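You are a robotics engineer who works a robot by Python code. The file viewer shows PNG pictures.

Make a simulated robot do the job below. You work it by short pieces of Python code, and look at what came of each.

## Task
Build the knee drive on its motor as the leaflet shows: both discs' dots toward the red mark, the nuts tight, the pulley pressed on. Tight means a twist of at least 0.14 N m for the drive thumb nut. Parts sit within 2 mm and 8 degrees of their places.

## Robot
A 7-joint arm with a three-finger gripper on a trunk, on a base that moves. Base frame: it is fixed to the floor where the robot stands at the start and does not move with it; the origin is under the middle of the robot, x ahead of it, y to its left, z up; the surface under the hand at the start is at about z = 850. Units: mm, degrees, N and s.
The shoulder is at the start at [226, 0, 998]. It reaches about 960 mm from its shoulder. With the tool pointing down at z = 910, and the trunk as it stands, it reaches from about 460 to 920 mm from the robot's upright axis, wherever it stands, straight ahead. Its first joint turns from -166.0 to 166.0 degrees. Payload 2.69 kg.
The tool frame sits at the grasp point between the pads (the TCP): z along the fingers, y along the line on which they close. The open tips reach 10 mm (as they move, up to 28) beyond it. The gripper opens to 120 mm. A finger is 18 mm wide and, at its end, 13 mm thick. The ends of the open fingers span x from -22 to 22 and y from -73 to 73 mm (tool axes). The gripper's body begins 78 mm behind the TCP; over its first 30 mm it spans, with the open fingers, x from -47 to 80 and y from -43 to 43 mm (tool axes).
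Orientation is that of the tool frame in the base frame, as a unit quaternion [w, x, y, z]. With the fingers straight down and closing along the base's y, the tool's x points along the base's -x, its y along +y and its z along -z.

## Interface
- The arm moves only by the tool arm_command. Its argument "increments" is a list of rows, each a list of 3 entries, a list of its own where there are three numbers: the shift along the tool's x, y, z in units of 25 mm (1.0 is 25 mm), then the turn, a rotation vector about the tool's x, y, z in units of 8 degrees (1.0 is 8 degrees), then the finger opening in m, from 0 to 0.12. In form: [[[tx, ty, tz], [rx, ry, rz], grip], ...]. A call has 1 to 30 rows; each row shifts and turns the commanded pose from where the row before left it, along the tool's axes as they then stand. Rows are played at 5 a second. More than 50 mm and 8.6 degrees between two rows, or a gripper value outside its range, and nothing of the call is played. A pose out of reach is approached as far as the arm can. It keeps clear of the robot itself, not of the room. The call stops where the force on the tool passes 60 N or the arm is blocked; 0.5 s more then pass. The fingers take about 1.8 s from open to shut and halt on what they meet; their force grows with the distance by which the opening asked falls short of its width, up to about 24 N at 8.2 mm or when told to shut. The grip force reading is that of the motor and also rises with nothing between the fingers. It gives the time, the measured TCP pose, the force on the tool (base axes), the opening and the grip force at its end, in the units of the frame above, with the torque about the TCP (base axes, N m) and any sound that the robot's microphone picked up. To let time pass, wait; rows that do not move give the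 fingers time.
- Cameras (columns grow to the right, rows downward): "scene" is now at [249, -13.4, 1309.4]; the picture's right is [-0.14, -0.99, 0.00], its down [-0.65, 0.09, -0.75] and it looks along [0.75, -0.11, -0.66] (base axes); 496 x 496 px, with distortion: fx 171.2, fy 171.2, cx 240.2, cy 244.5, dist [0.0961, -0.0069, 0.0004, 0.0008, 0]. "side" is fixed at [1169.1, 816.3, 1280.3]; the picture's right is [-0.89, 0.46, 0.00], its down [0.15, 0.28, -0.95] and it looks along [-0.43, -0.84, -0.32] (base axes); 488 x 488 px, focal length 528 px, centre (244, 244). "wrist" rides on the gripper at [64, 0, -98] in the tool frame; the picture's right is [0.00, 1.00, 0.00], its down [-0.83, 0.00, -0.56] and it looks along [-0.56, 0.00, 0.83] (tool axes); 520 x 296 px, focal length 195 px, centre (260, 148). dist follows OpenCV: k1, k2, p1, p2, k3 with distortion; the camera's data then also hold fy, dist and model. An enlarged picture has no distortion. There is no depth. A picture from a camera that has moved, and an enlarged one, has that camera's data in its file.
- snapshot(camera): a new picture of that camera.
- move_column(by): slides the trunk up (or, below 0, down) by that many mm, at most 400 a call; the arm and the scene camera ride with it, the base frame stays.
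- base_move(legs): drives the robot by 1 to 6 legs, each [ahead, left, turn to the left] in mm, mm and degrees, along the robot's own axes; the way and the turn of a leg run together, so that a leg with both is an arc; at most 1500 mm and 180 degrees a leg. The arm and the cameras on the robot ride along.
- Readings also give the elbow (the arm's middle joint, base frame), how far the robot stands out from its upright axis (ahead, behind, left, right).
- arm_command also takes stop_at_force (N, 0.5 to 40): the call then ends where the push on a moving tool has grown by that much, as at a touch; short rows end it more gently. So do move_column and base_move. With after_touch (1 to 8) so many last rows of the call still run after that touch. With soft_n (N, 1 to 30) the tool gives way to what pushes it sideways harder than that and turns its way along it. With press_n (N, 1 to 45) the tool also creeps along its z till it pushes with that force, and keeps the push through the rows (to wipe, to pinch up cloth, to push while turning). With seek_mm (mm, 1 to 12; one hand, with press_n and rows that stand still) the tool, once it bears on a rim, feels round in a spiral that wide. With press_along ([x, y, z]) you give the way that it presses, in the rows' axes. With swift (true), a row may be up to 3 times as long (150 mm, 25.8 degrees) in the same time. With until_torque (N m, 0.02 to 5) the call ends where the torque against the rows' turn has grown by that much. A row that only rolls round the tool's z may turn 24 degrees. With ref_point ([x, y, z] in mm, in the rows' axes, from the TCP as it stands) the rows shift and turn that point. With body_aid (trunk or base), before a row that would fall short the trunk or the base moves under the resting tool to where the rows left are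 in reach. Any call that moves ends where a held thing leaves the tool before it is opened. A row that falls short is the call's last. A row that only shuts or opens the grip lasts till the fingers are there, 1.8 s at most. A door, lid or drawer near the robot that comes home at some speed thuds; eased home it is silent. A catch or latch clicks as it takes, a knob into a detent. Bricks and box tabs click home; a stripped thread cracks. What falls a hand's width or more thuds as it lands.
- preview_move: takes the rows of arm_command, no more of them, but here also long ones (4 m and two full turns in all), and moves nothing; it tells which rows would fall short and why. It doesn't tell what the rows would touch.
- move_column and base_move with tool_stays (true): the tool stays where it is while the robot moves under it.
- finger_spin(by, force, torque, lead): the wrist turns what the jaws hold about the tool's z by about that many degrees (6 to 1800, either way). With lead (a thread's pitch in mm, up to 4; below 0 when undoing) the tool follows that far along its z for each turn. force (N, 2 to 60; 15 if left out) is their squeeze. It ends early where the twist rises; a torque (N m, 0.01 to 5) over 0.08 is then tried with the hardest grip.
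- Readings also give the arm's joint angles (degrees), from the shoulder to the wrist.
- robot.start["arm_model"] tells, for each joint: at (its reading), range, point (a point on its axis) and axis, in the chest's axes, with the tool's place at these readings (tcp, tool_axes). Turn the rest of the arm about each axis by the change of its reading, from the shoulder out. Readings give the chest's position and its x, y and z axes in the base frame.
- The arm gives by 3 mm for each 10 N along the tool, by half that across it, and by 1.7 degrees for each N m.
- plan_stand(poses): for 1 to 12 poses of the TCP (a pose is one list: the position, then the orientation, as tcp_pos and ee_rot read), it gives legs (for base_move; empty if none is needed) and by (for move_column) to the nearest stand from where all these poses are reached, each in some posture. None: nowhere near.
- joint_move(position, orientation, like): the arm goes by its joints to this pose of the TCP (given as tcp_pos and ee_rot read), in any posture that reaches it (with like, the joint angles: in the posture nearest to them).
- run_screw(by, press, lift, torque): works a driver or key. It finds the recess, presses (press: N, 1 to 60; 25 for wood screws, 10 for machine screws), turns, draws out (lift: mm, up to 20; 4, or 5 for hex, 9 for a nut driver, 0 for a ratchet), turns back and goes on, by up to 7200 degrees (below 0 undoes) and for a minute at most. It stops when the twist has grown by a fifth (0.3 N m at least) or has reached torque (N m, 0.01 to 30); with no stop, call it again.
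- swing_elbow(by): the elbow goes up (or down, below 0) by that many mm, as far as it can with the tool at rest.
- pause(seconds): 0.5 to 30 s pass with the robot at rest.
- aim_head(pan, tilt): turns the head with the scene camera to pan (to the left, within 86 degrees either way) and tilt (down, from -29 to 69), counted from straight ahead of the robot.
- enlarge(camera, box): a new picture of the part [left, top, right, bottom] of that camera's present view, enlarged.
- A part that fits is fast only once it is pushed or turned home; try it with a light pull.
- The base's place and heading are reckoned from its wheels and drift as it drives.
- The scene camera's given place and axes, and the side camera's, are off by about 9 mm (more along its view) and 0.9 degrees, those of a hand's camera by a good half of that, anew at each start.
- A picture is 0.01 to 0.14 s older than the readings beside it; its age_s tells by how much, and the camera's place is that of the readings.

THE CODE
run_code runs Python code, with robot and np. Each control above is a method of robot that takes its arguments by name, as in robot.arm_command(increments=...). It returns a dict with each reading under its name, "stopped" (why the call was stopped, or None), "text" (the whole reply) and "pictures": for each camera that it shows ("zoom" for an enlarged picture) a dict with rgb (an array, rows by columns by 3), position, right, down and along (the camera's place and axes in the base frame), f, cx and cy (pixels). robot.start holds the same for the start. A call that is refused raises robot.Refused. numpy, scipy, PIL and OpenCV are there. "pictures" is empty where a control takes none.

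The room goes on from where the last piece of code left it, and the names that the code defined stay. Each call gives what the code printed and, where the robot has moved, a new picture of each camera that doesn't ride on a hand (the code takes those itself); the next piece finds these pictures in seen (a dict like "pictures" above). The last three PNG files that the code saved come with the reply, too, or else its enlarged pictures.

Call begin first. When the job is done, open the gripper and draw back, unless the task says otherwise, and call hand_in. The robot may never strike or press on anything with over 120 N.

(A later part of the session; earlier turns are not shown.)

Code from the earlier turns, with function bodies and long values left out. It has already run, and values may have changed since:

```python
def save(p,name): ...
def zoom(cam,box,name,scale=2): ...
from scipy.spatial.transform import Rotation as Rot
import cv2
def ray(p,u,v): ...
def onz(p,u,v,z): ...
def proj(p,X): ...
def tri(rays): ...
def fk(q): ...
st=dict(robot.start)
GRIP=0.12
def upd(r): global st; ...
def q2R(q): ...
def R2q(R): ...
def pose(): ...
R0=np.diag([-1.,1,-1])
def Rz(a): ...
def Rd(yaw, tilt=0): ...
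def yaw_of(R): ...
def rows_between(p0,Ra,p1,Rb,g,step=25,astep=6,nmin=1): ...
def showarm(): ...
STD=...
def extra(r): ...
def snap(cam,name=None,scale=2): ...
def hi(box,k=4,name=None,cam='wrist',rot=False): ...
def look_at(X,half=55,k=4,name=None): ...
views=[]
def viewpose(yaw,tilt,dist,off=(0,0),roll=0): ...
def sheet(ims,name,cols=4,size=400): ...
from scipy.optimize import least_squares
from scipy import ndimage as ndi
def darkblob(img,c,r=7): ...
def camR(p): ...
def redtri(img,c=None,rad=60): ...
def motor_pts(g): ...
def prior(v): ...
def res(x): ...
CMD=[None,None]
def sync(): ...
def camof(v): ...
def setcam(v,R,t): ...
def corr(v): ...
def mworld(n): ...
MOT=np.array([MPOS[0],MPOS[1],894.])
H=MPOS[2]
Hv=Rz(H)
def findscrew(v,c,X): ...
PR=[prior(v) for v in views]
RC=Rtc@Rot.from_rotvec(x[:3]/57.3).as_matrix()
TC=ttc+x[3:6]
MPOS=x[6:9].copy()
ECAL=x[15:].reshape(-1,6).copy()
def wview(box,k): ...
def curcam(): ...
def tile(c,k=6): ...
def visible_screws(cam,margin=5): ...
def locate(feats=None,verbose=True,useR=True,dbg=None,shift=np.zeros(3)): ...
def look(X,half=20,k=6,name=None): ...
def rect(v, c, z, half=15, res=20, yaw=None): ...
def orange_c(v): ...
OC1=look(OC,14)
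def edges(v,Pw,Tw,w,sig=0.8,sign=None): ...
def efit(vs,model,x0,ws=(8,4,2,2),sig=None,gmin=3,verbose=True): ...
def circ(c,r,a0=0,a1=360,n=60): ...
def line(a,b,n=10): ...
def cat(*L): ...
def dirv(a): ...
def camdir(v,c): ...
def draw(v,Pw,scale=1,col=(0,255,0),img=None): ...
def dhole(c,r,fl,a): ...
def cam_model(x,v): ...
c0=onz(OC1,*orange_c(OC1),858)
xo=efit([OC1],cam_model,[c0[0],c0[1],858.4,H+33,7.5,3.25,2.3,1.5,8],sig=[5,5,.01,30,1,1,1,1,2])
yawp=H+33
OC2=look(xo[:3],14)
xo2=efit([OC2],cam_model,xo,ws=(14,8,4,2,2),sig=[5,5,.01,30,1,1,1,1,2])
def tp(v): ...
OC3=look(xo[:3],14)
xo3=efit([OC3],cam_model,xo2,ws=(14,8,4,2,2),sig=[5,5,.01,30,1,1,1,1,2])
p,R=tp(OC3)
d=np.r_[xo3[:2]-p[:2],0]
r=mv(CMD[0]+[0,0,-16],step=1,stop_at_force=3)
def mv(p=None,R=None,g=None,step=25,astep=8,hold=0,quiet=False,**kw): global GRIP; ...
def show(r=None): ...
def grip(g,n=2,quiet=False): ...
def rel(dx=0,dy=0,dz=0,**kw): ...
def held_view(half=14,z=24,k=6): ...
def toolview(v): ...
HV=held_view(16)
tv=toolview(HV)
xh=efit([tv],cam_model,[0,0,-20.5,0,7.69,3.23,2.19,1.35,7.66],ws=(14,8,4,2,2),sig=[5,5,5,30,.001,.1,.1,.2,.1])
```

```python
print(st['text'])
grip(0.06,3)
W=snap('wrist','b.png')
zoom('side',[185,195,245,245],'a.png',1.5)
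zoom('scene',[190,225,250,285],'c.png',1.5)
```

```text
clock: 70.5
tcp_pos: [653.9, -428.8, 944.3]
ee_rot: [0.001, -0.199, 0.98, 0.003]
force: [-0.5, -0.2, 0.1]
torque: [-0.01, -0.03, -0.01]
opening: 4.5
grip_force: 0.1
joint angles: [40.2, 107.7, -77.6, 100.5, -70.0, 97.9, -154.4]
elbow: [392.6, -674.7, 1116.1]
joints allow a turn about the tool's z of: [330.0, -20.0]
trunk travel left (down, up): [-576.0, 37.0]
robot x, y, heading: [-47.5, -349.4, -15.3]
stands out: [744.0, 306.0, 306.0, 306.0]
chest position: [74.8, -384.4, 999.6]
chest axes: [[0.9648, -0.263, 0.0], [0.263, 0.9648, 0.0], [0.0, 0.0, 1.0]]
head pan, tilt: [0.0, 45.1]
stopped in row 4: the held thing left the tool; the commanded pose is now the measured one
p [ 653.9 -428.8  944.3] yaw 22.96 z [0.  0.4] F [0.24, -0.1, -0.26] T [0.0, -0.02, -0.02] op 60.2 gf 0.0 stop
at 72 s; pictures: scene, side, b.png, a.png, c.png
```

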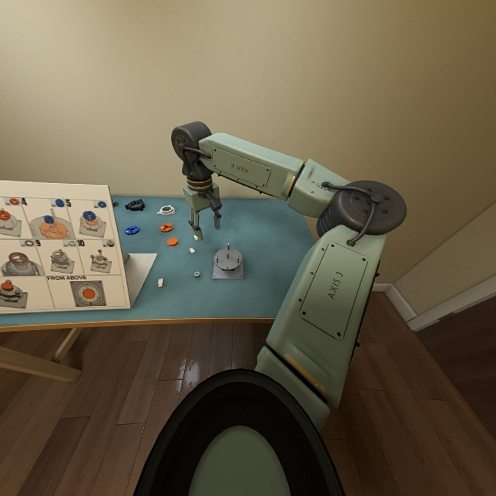

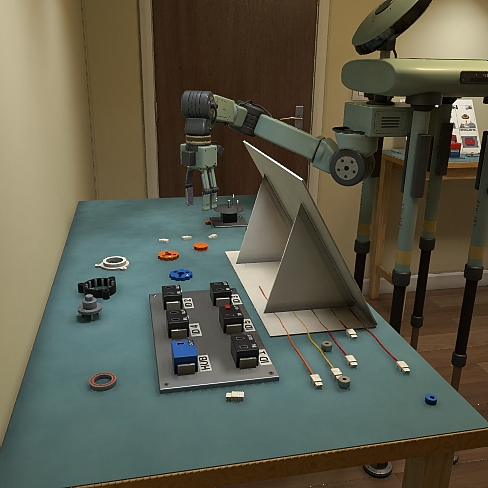

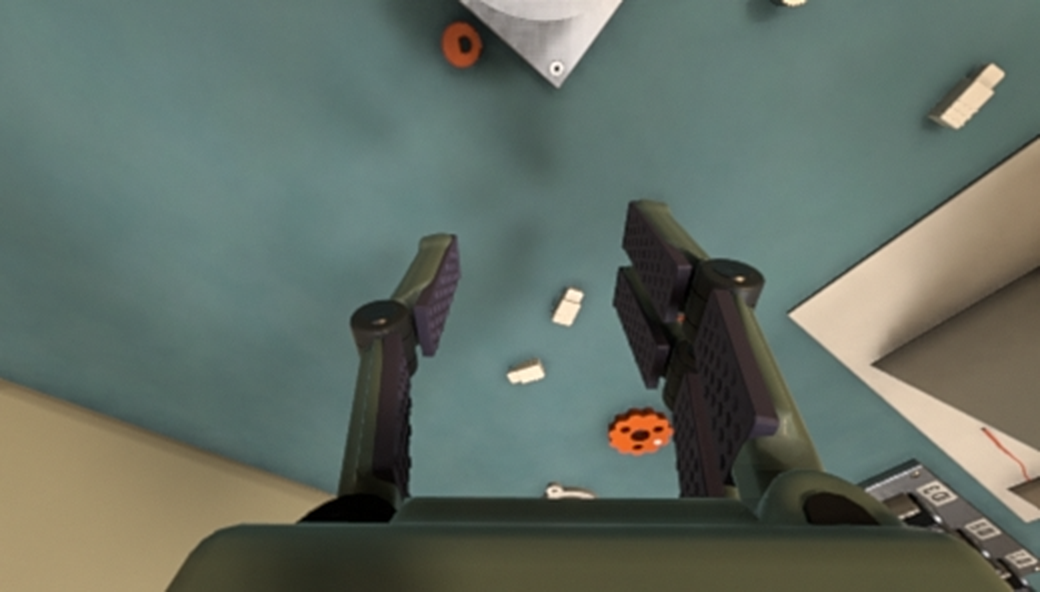

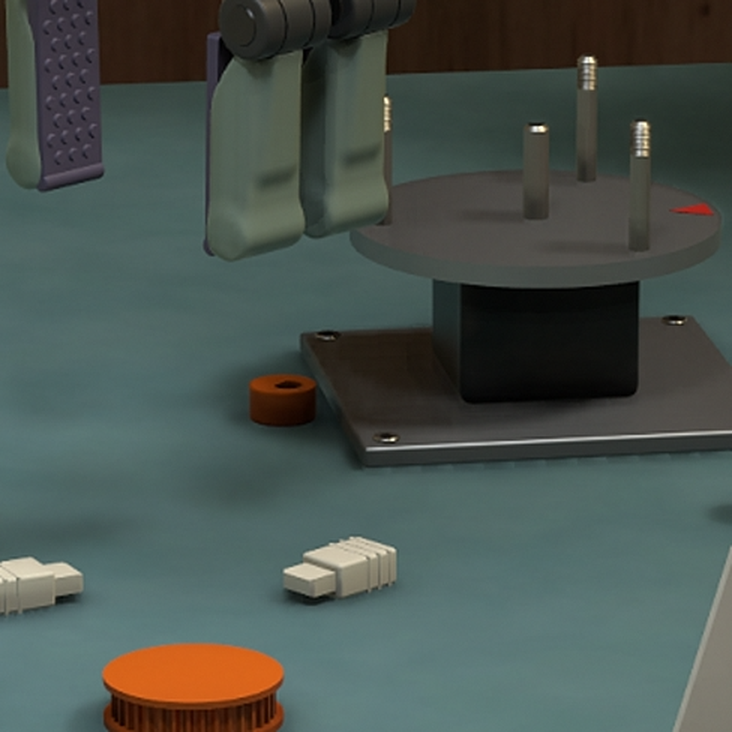

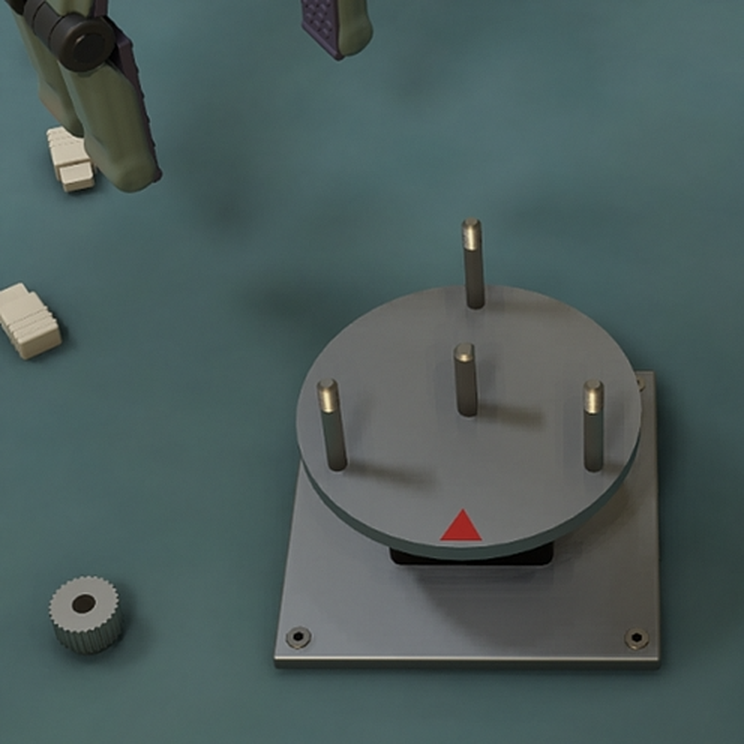

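```python
c0=onz(curcam(),463/2,45/2,858.4); print(c0,Hv.T@(c0-MOT))
mv(np.r_[c0[:2],960]+Hv@[10,0,0],Rd(H-90),g=0.12,hold=1)
pl,Rl=locate(['S1','S2','R'])
V=look(c0,60,5); 
V2=look(c0,14,6); c0=onz(V2,*orange_c(V2),858.4); print(Hv.T@(c0-MOT))
W=snap('wrist','b.png')
sheet([V['rgb'],rect(V2,c0,858.4,12,30)],'a.png',2,700)
```

```text
[ 604.82 -483.08  858.4 ] [ 59.76   4.3  -35.6 ]
p [ 615.3 -484.5  960.4] yaw -104.79 z [0.1 0.1] F [0.7, -1.4, 0.3] T [0.02, 0.02, 0.02] op 120.3 gf 0.0 stop 
loc ['S1', 'S2', 'R'] p [ 615.1  -484.41  959.84] yaw -104.28 tilt [0.1  0.22] vs reading [ 0.42 -0.17 -0.44] maxres 7.1
[ 64.2    6.82 -35.6 ]
at 76 s; pictures: scene, side, b.png, a.png
```

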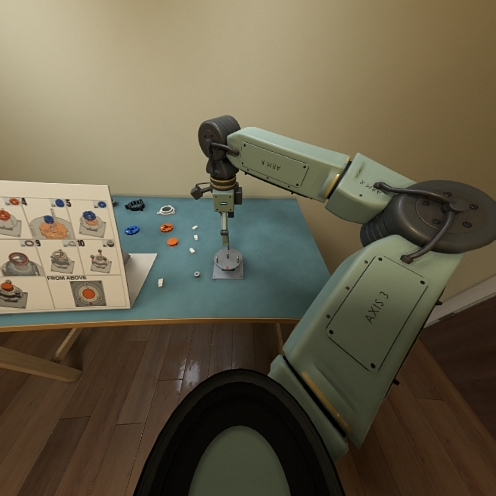

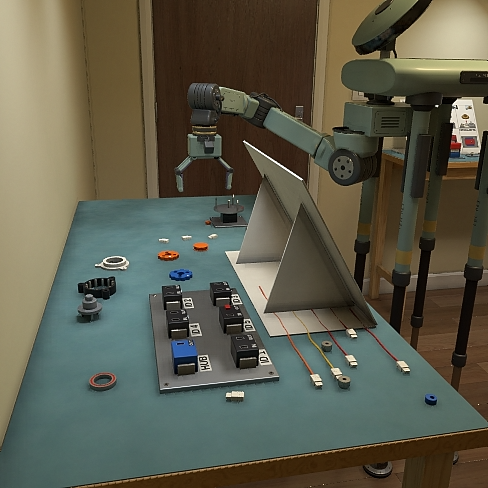

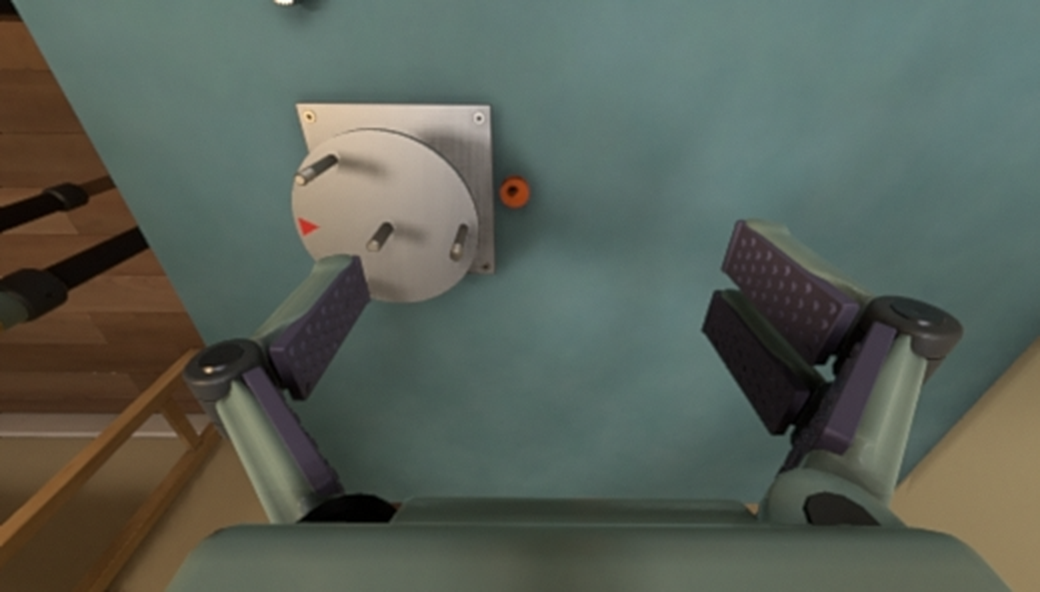

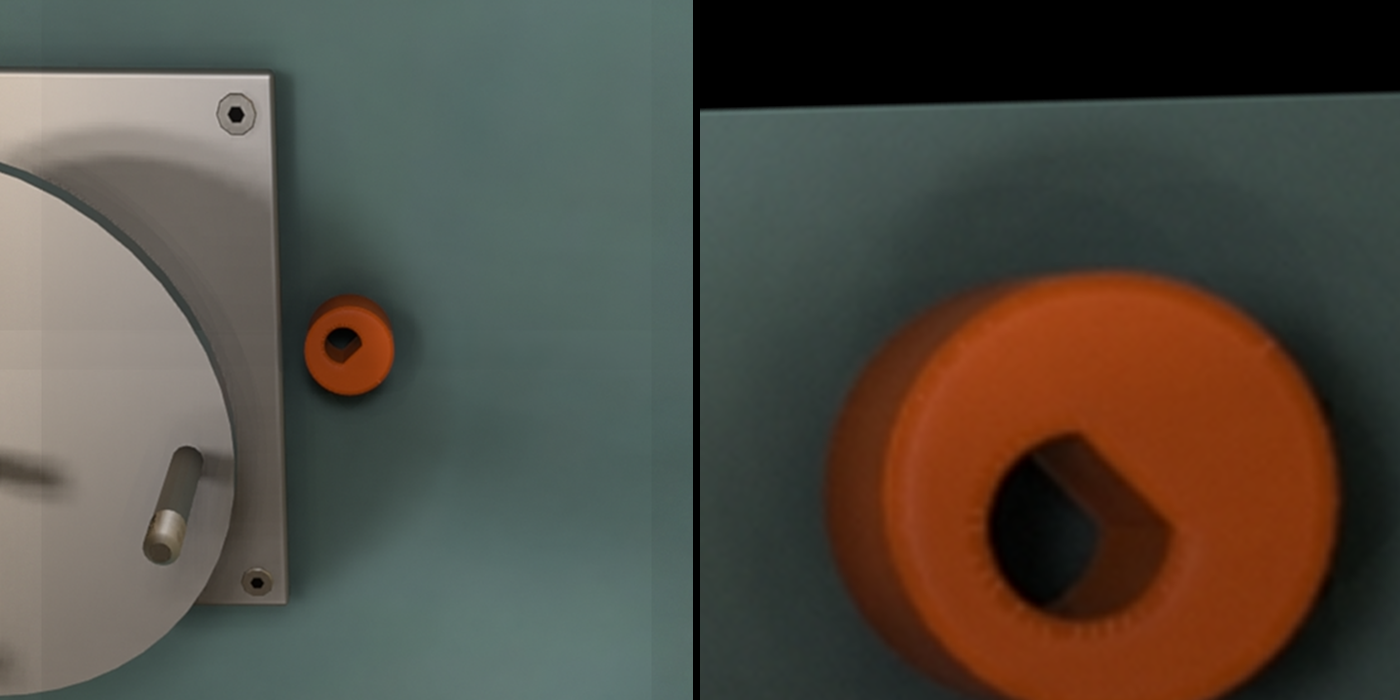

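```python
def M(u,v,z): return np.array([MPOS[0],MPOS[1],0])+Rz(MPOS[2])@np.array([u,v,z],float)
def toM(X): return Rz(MPOS[2]).T@(np.array(X)-[MPOS[0],MPOS[1],0])
mv(M(62,18-60,965),Rd(H-180))
mv(M(62,18-60,885),step=15,stop_at_force=5,hold=1)
p,R=pose(); print(toM(p))
W=snap('wrist','b.png')
r=mv(M(62,18-60,856),step=1.5,stop_at_force=3); print(toM(pose()[0]))
zoom('side',[175,195,245,245],'a.png',1.5)
W=snap('wrist','c.png')
```

```text
p [ 596.4 -527.2  964.7] yaw 165.64 z [ 0.2 -0.1] F [-0.1, -1.2, -0.1] T [0.01, -0.01, -0.03] op 120.3 gf 0.0 stop 
p [ 595.8 -528.7  885.8] yaw 165.64 z [ 0.2 -0.1] F [-0.3, 0.2, -0.5] T [0.0, 0.02, 0.0] op 120.3 gf 0.1 stop 
[ 62.59 -42.09 885.8 ]
p [ 595.1 -527.5  860.4] yaw 165.64 z [ 0.2 -0. ] F [0.3, -0.5, -0.3] T [0.02, -0.03, -0.02] op 120.3 gf 0.2 stop stopped in row 20: the force on the tool changed by as much as was asked; the commanded pose now lies on the r
[ 61.61 -41.1  860.4 ]
at 87 s; pictures: scene, side, b.png, a.png, c.png
```

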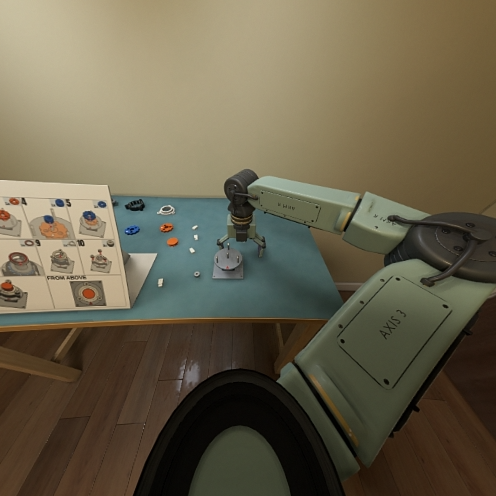

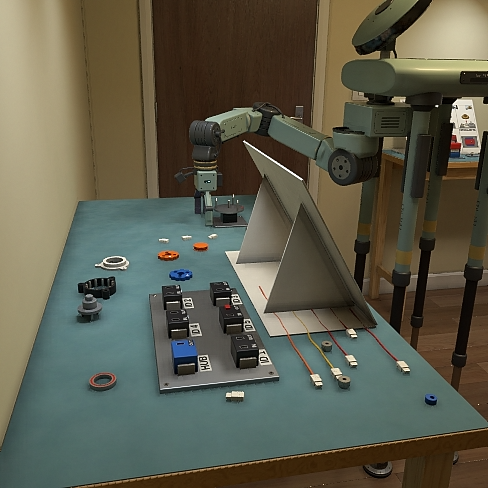

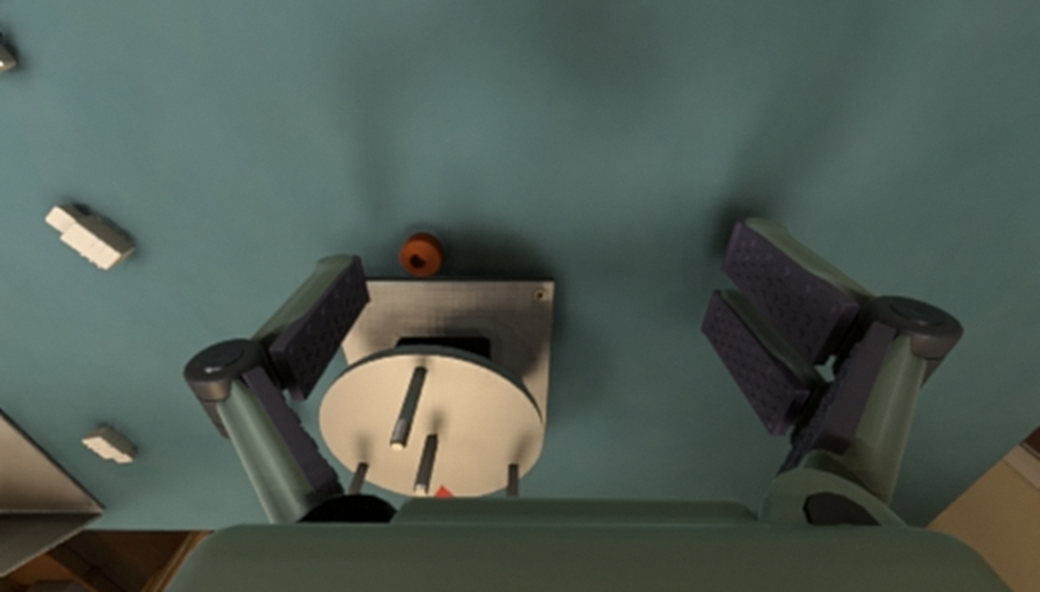

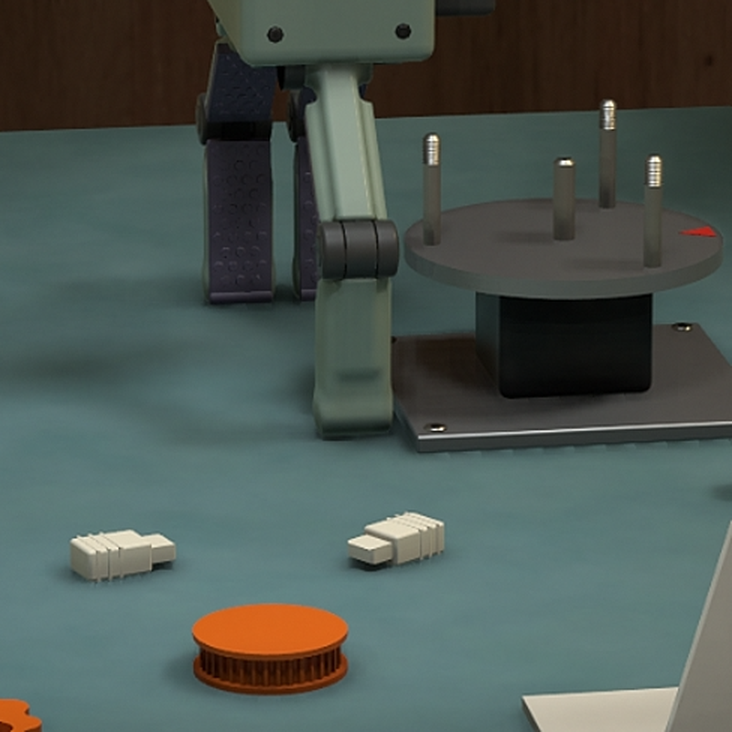

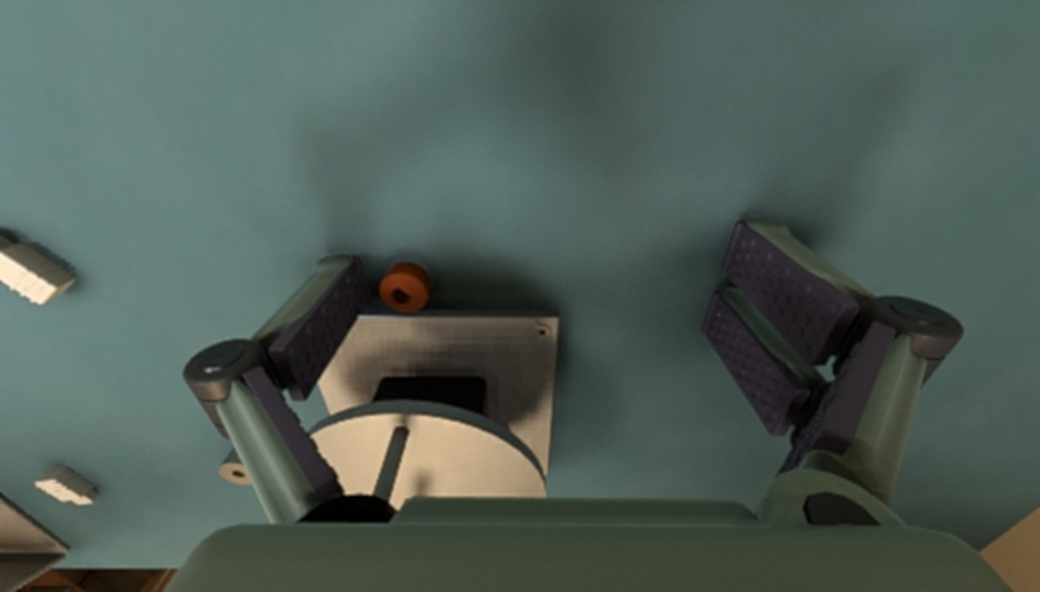

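```python
rel(dz=1.2)
mv(CMD[0]+Hv@[0,-45,0],step=4,stop_at_force=5)
snap('wrist','a.png')
mv(CMD[0]+Hv@[2,-50,0],step=4,stop_at_force=5)
snap('wrist','b.png')
```

```text
p [ 595.4 -527.9  861.2] yaw 165.64 z [ 0.2 -0. ] F [-0.4, -0.8, -0.3] T [0.03, 0.01, -0.01] op 120.3 gf 0.0 stop 
p [ 584.1 -570.9  863.1] yaw 165.52 z [ 0.2 -0. ] F [-0.5, -0.1, 0.1] T [-0.01, 0.01, -0.01] op 120.3 gf 0.0 stop 
p [ 575.2 -620.1  862. ] yaw 165.52 z [ 0.2 -0. ] F [-0.1, -0.3, 0.6] T [-0.02, 0.01, -0.04] op 120.3 gf 0.0 stop
at 93 s; pictures: scene, side, a.png, b.png
```

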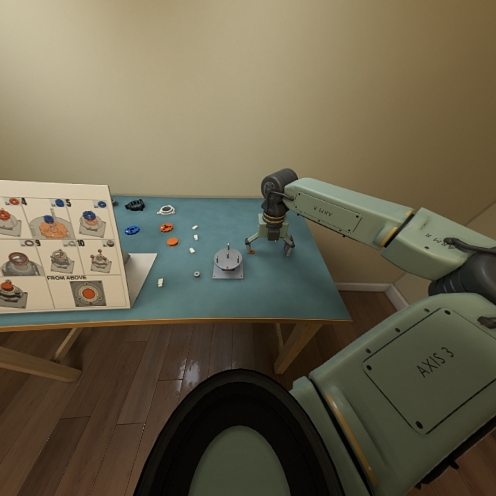

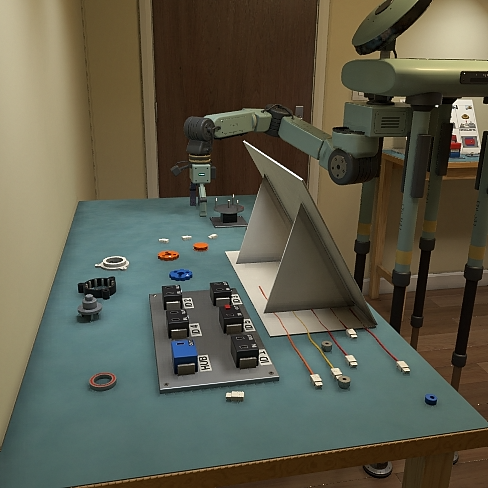

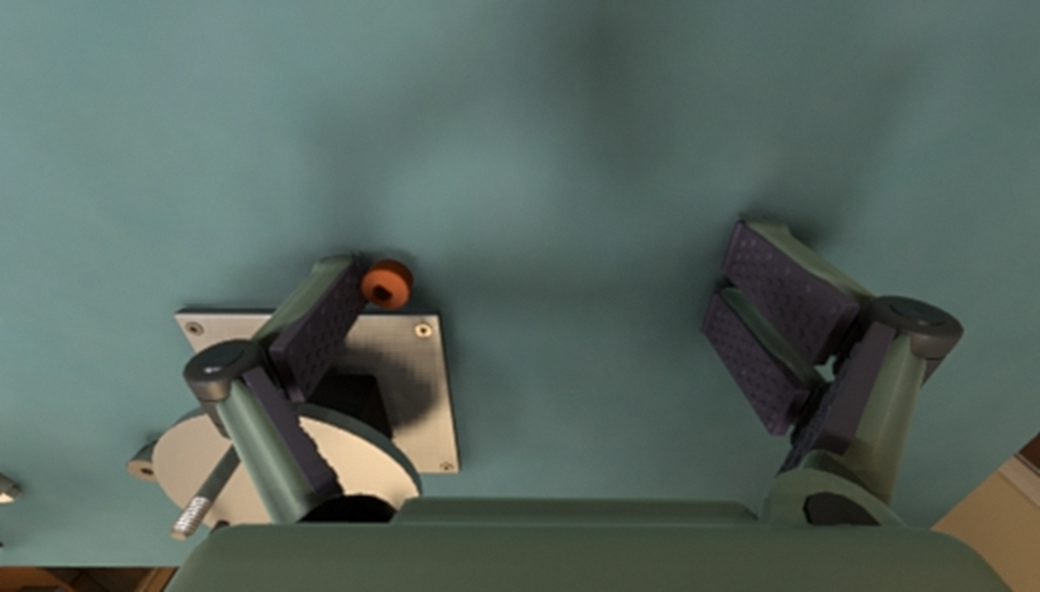

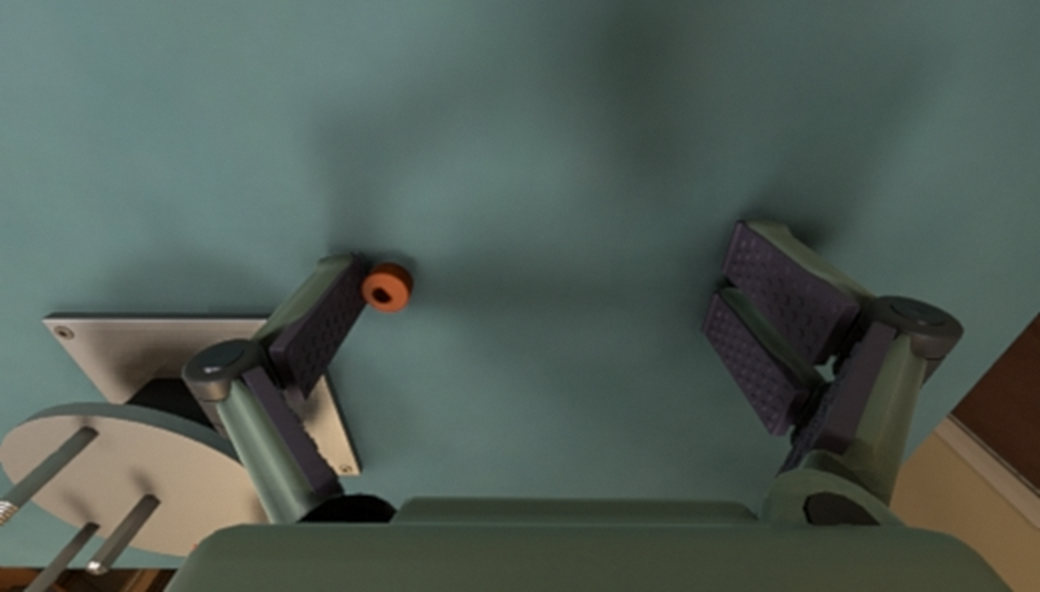

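```python
c0=onz(curcam(),387/2,290/2,858.4); print(toM(c0))
mv(CMD[0]+Hv@[0,4,0],quiet=True); rel(dz=45,quiet=True); grip(0.032,3,True)
mv(np.r_[c0[:2],905],hold=1)
def blobc(v,fn):
    a=v['rgb'].astype(float); m=fn(a[...,0],a[...,1],a[...,2])
    lab,n=ndi.label(m);k=np.argmax(ndi.sum(m,lab,range(1,n+1)))+1; return np.array(ndi.center_of_mass(ndi.binary_fill_holes(lab==k)))[::-1]
ORANGE=lambda r,g,b:(r>g*1.6)&(r>b*2.2)&(r>40)
V2=look(c0,16,6); c1=onz(V2,*blobc(V2,ORANGE),854.5); print(toM(c1))
sheet([V2['rgb'],rect(V2,c1,858.2,12,30)],'a.png',2,600)
zoom('scene',[232,222,272,262],'b.png',2)
zoom('side',[180,185,220,225],'c.png',2)
```

```text
[ 64.5  -84.29 858.4 ]
p [ 589.  -567.6  904.7] yaw 165.75 z [ 0.3 -0.3] F [0.3, 0.3, -0.3] T [0.0, 0.01, 0.02] op 32.4 gf 0.1 stop 
[ 61.94 -81.18 854.5 ]
at 97 s; pictures: scene, side, a.png, b.png, c.png
```

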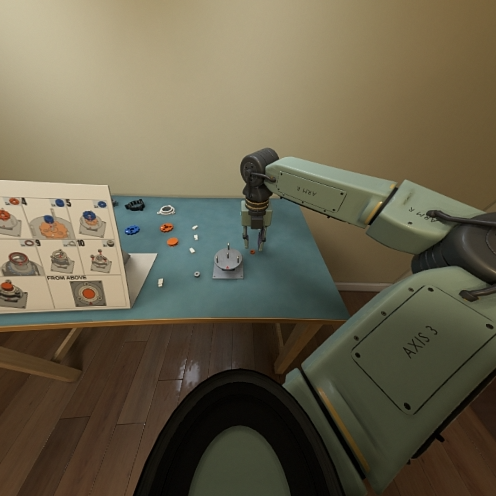

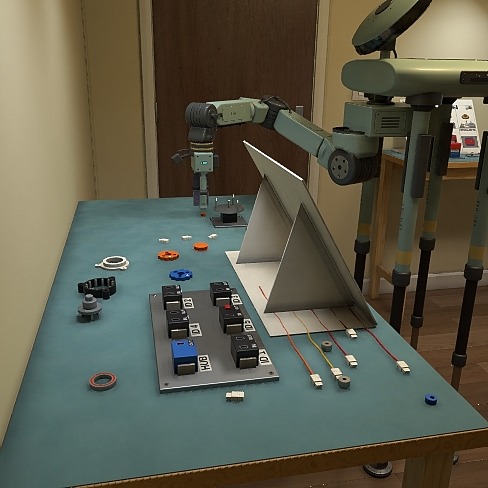

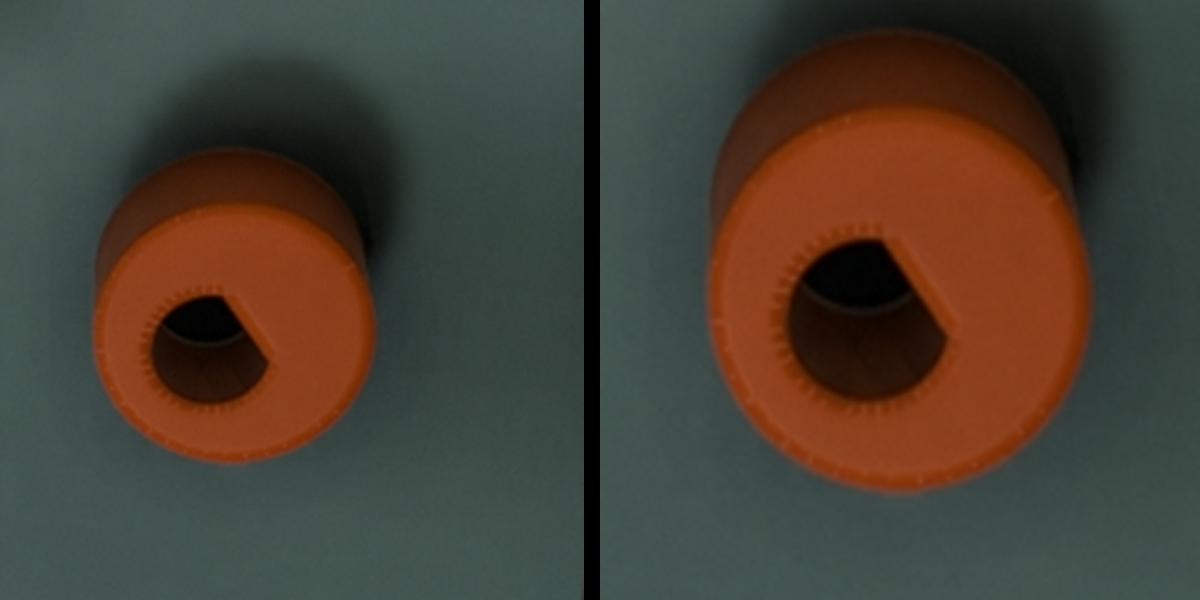

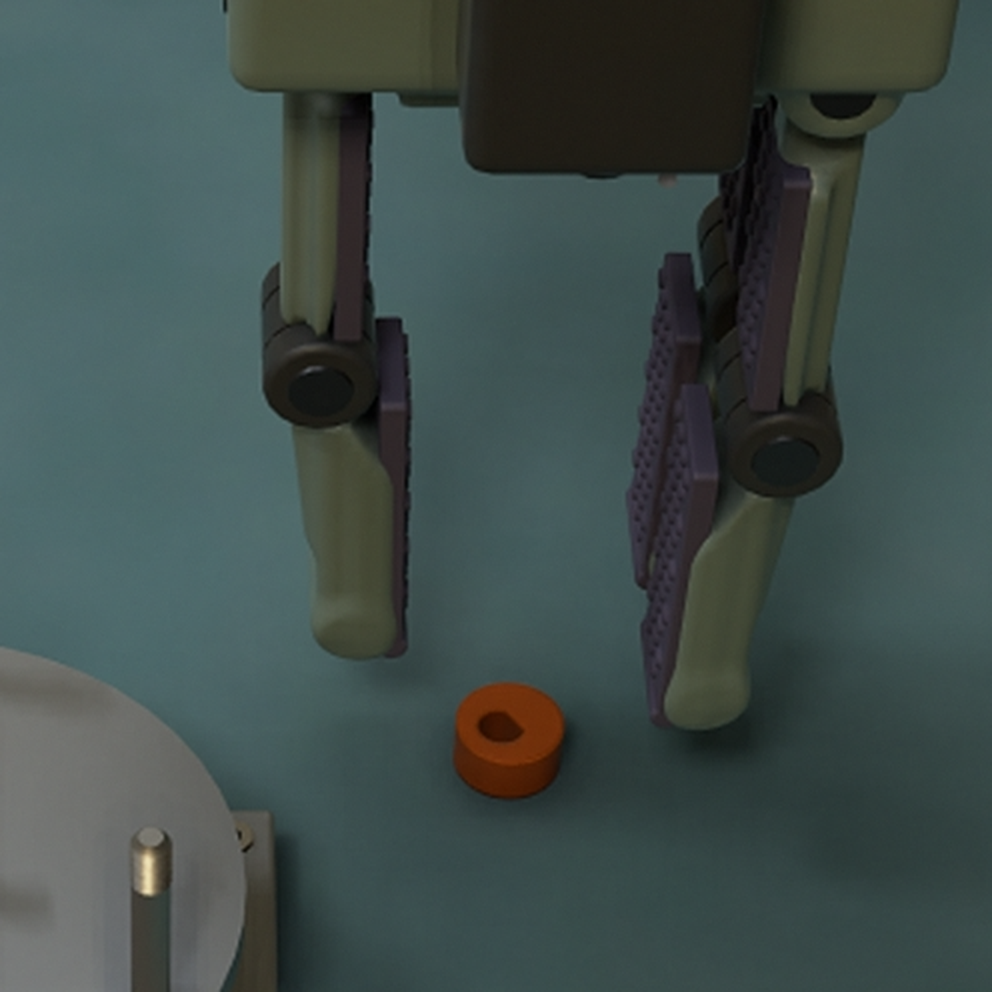

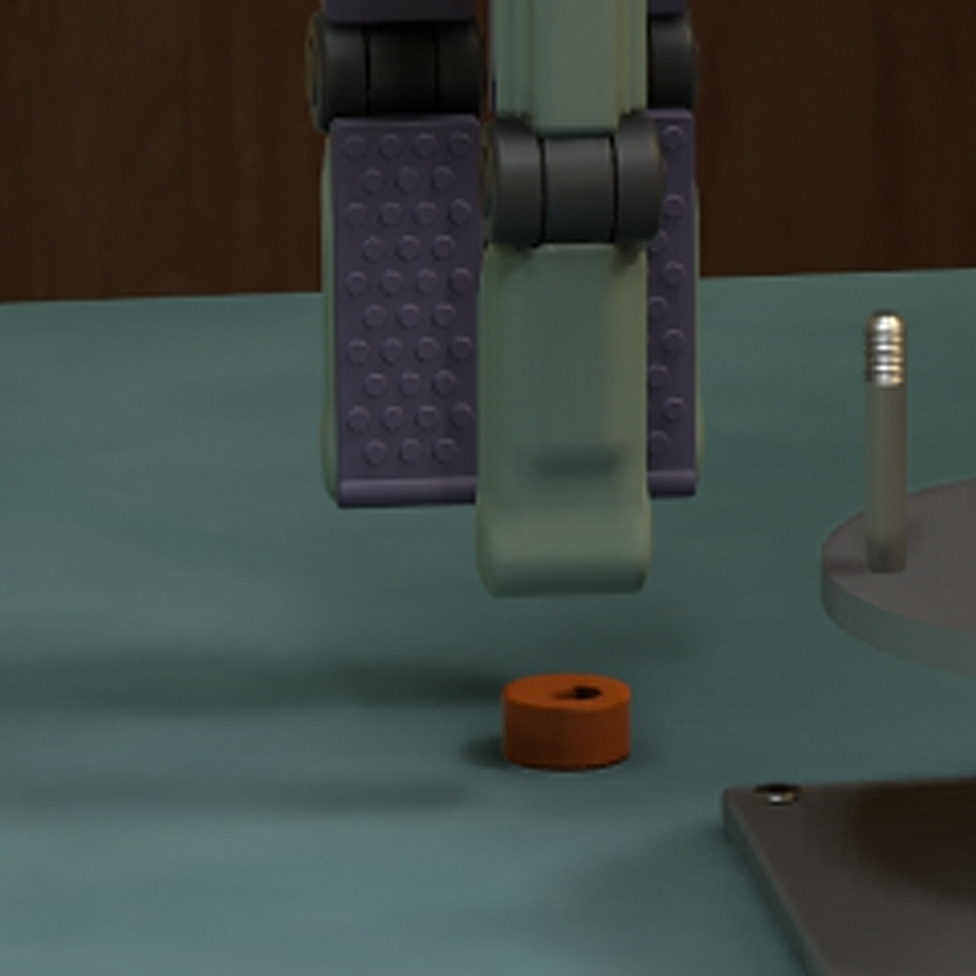

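```python
import warnings; warnings.filterwarnings('ignore')
CAMD=[7.69,3.23,2.19,1.35,7.66]
xo=efit([V2],cam_model,[c1[0],c1[1],858.4,-73.6]+CAMD,ws=(14,8,4,2,2),sig=[5,5,.01,30,.1,.1,.1,.2,.1])
p,R=tp(V2); d=np.r_[xo[:2]-p[:2],0]
mv(CMD[0]+d,Rd(xo[3]),g=0.026,hold=1)
rel(dz=-17,hold=1,quiet=True)
V3=look(xo[:3],14); xo=efit([V3],cam_model,xo,ws=(14,8,4,2,2),sig=[5,5,.01,30,.1,.1,.1,.2,.1]); p,R=tp(V3); print(R.T@(xo[:3]-p))
mv(CMD[0]+np.r_[xo[:2]-p[:2],0],hold=1)
r=mv(CMD[0]+[0,0,-16],step=1,stop_at_force=3)
ims=[]
def hv(tag=''):
    v=held_view(14); ims.append(v['rgb']); return toolview(v)
def fith(tv,x0,sig=[5,5,5,30,.001,.1,.1,.2,.1]): return efit([tv],cam_model,x0,ws=(14,8,4,2,2),sig=sig)
xh=fith(hv(),[0,0,-20,0]+CAMD)
grip(0.018,2); grip(0.012,3)
xh=fith(hv(),xh)
rel(dz=2,step=1,hold=2); xh=fith(hv(),xh)
upd(robot.pause(seconds=3)); show(); xh=fith(hv(),xh)
sheet(ims,'a.png',2,500)
zoom('side',[190,200,215,225],'b.png',1)
```

```text
fit [ 585.36 -566.35  858.4   -68.15    7.64    3.24    2.25    1.54    7.9 ] med res 0.14 inl 0.94
p [ 585.2 -566.5  904.6] yaw -68.14 z [0.3 0.2] F [0.6, -0.7, 0.3] T [0.02, 0.0, 0.02] op 26.6 gf 0.1 stop 
fit [ 584.81 -566.6   858.4   -70.37    7.76    3.22    2.02    1.39    7.64] med res 0.19 inl 0.96
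[-0.42  0.34 29.13]
p [ 586.3 -566.2  886.6] yaw -68.24 z [0.3 0.2] F [0.3, 0.8, -0.5] T [-0.04, -0.03, 0.02] op 26.6 gf 0.0 stop 
p [ 585.6 -566.8  878.5] yaw -68.14 z [0.3 0.2] F [-0.3, 0.4, 0.4] T [-0.05, 0.01, 0.01] op 26.6 gf 0.0 stop stopped in row 12: the force on the tool changed by as much as was asked; the commanded pose now lies on the r
fit [ -0.73  -0.69 -19.13  -2.16   7.69   3.19   2.     1.4    7.69] med res 0.19 inl 0.96
p [ 585.6 -566.9  878.5] yaw -68.14 z [0.3 0.2] F [0.04, -0.03, -0.1] T [0.03, -0.02, -0.02] op 18.2 gf 0.0 stop 
p [ 585.6 -566.9  878.5] yaw -68.14 z [0.3 0.2] F [-0.15, 0.0, 0.1] T [-0.01, 0.01, 0.0] op 14.7 gf 4.5 stop 
fit [ -0.94   0.47 -18.78  -3.01   7.69   3.1    2.7    1.46   7.55] med res 0.23 inl 0.88
p [ 585.8 -568.3  880.8] yaw -68.14 z [0.3 0.2] F [-0.16, 0.13, 0.17] T [-0.02, 0.01, -0.01] op 14.7 gf 4.0 stop 
fit [ -0.97   0.44 -18.72  -3.83   7.69   3.1    2.69   1.46   7.38] med res 0.28 inl 0.88
p [ 585.9 -568.3  880.7] yaw -68.14 z [0.3 0.2] F [-0.07, -0.18, -0.08] T [-0.02, 0.0, -0.01] op 14.7 gf 3.8 stop 
fit [ -0.99   0.45 -18.69  -3.58   7.69   3.1    2.7    1.47   7.35] med res 0.25 inl 0.86
at 111 s; pictures: scene, side, a.png, b.png
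```

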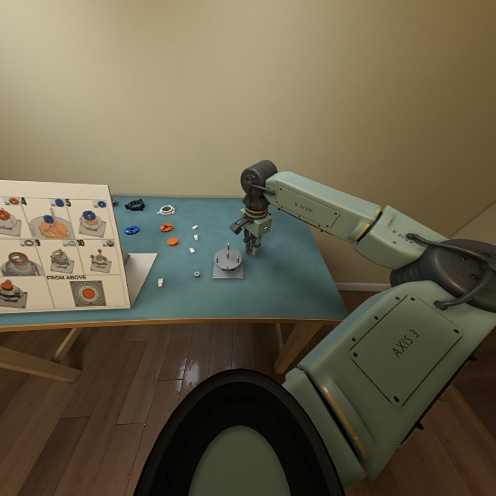

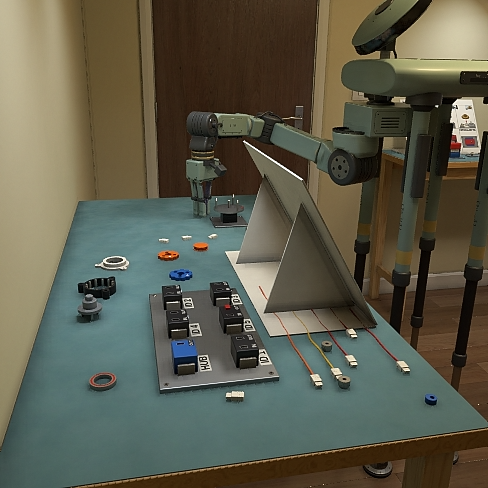

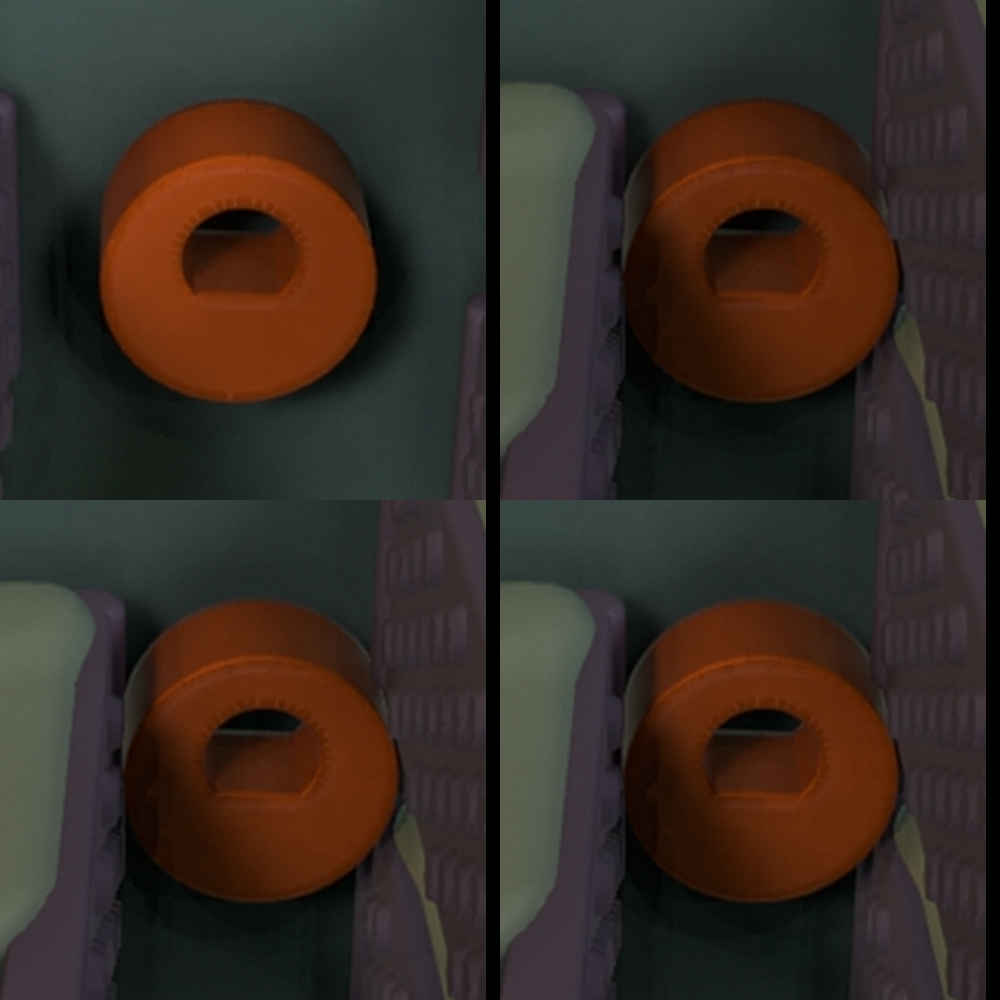

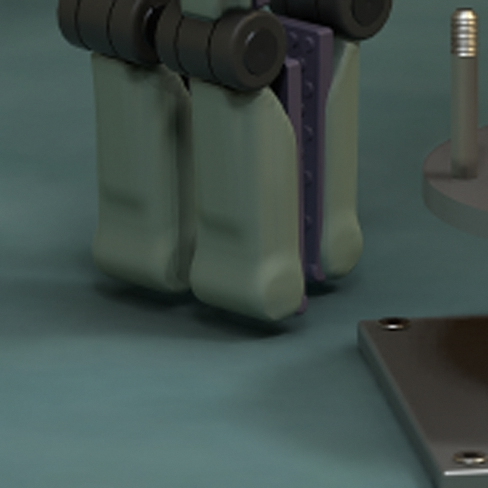

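```python
ims=[]
sg=[5,5,5,30,.001,.1,.1,.01,.01]
grip(0.0085,3); xh=fith(hv(),xh,sg)
upd(robot.pause(seconds=3)); show(); xh=fith(hv(),xh,sg)
upd(robot.pause(seconds=6)); show(); xh=fith(hv(),xh,sg)
sheet(ims,'a.png',3,500)
```

```text
p [ 585.9 -568.3  880.7] yaw -68.14 z [0.3 0.2] F [0.12, 0.22, -0.06] T [-0.03, -0.02, 0.0] op 13.7 gf 13.3 stop 
fit [ -1.1    0.49 -18.57  -1.72   7.69   3.1    2.71   1.47   7.35] med res 0.26 inl 0.86
p [ 585.8 -568.3  880.7] yaw -68.14 z [0.3 0.2] F [0.2, -0.14, -0.06] T [-0.01, 0.02, -0.03] op 13.7 gf 13.0 stop 
fit [ -1.13   0.49 -18.51  -1.8    7.69   3.09   2.71   1.47   7.35] med res 0.24 inl 0.86
p [ 585.9 -568.3  880.7] yaw -68.14 z [0.3 0.2] F [0.04, -0.06, 0.03] T [0.04, 0.0, -0.02] op 13.7 gf 13.4 stop 
fit [ -1.15   0.5  -18.47  -1.71   7.69   3.09   2.71   1.47   7.35] med res 0.21 inl 0.85
at 121 s; pictures: scene, side, a.png
```

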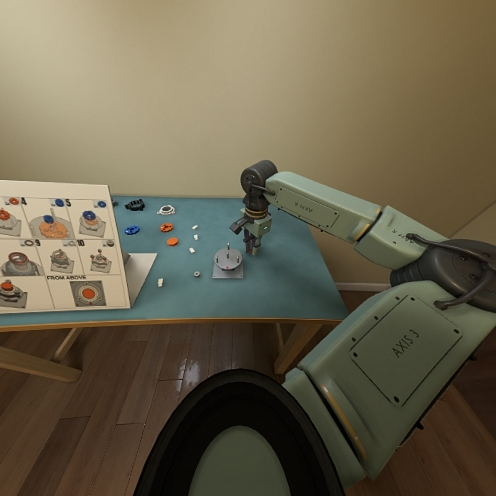

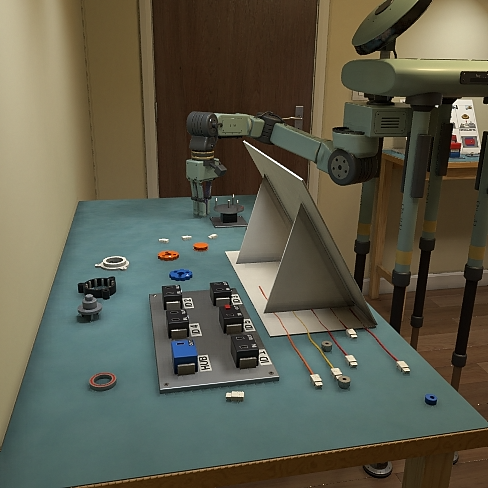

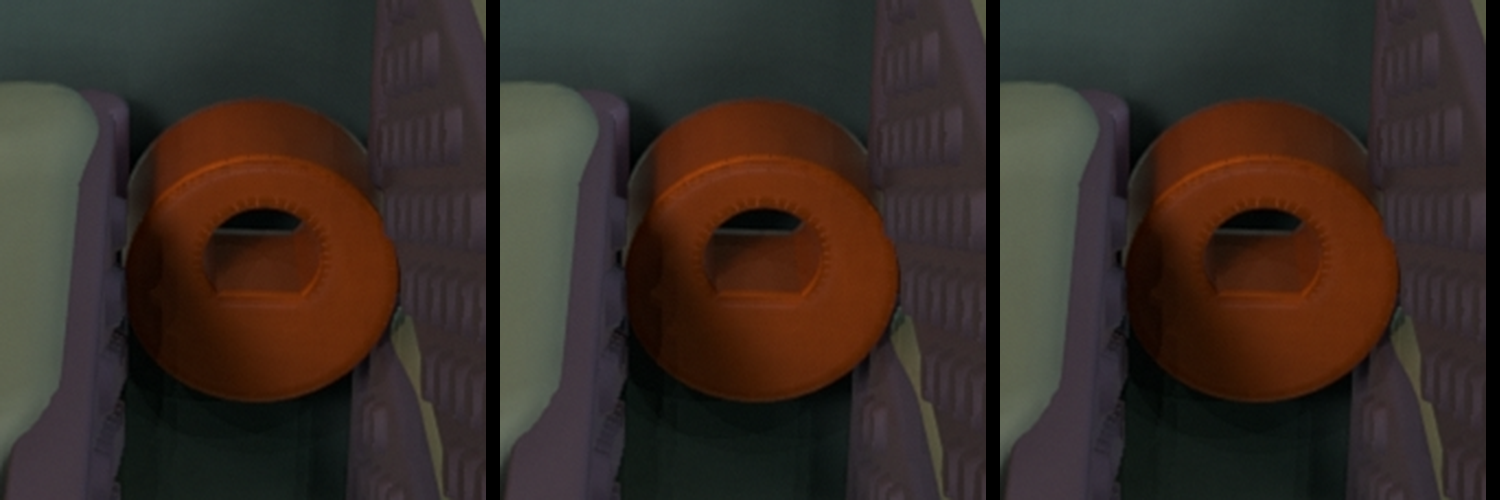

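```python
def calview(i):
    p,R=PR[i]; R=Rot.from_rotvec(ECAL[i,3:]/57.3).as_matrix()@R; return setcam(views[i],R@RC,p+ECAL[i,:3]+R@TC)
CV=[calview(i) for i in range(len(views))]
def shaft_model(x,v): return dhole(M(x[0],x[1],x[2]),x[3],x[4],H+x[5])
use=[CV[i] for i in (1,2,6,9,10,11,12,15,16,17,19)]
xs=efit(use,shaft_model,[0,0,916,2.0,1.2,-90],ws=(4,3,2,2),sig=[2,2,3,.5,.5,20])
def stud_model(x,v): return cat(*[circ(M(*(x[0]*dirv(a+x[3]))[:2],x[1]),x[2],n=20) for a in (0,120,-120)])
xt=efit(use,stud_model,[35.8,923.3,1.5,0],ws=(4,3,2,2),sig=[2,2,1,3])
ims=[]
for v in use[:8]:
    im=draw(v,shaft_model(xs,v)[0],4); c=(proj(v,M(0,0,912))*4).astype(int); ims.append(im[max(0,c[1]-140):c[1]+140,c[0]-140:c[0]+140])
sheet(ims,'a.png',4,300)
grip(0.0095,1)
rel(dz=12,step=3); rel(dz=68,step=10)
mv(M(0,0,960),Rd(H-90+2),step=10,astep=4,hold=1)
xh=fith(hv(),xh,sg)
```

```text
fit [  0.02   0.01 915.85   1.97   1.3  -89.96] med res 0.17 inl 0.99
fit [ 35.93 923.98   1.49  -0.01] med res 0.15 inl 0.98
p [ 585.8 -568.3  880.7] yaw -68.14 z [0.3 0.2] F [0.25, -0.04, 0.1] T [0.04, 0.02, 0.0] op 13.7 gf 14.1 stop 
p [ 585.8 -567.1  892.9] yaw -68.14 z [0.3 0.2] F [-0.5, 0.3, -0.1] T [0.0, 0.0, -0.04] op 13.7 gf 13.4 stop 
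p [ 584.7 -567.5  960.2] yaw -68.14 z [0.2 0.1] F [0.4, -0.1, 0.9] T [0.03, 0.04, -0.01] op 13.7 gf 13.5 stop 
p [ 546.8 -469.5  959.8] yaw -102.59 z [ 0.2 -0.1] F [0.0, 0.3, 0.0] T [-0.01, 0.01, 0.02] op 13.7 gf 13.3 stop 
fit [ -0.37   0.62 -20.05  -2.17   7.69   3.22   2.13   1.46   7.35] med res 0.32 inl 0.82
at 128 s; pictures: scene, side, a.png
```

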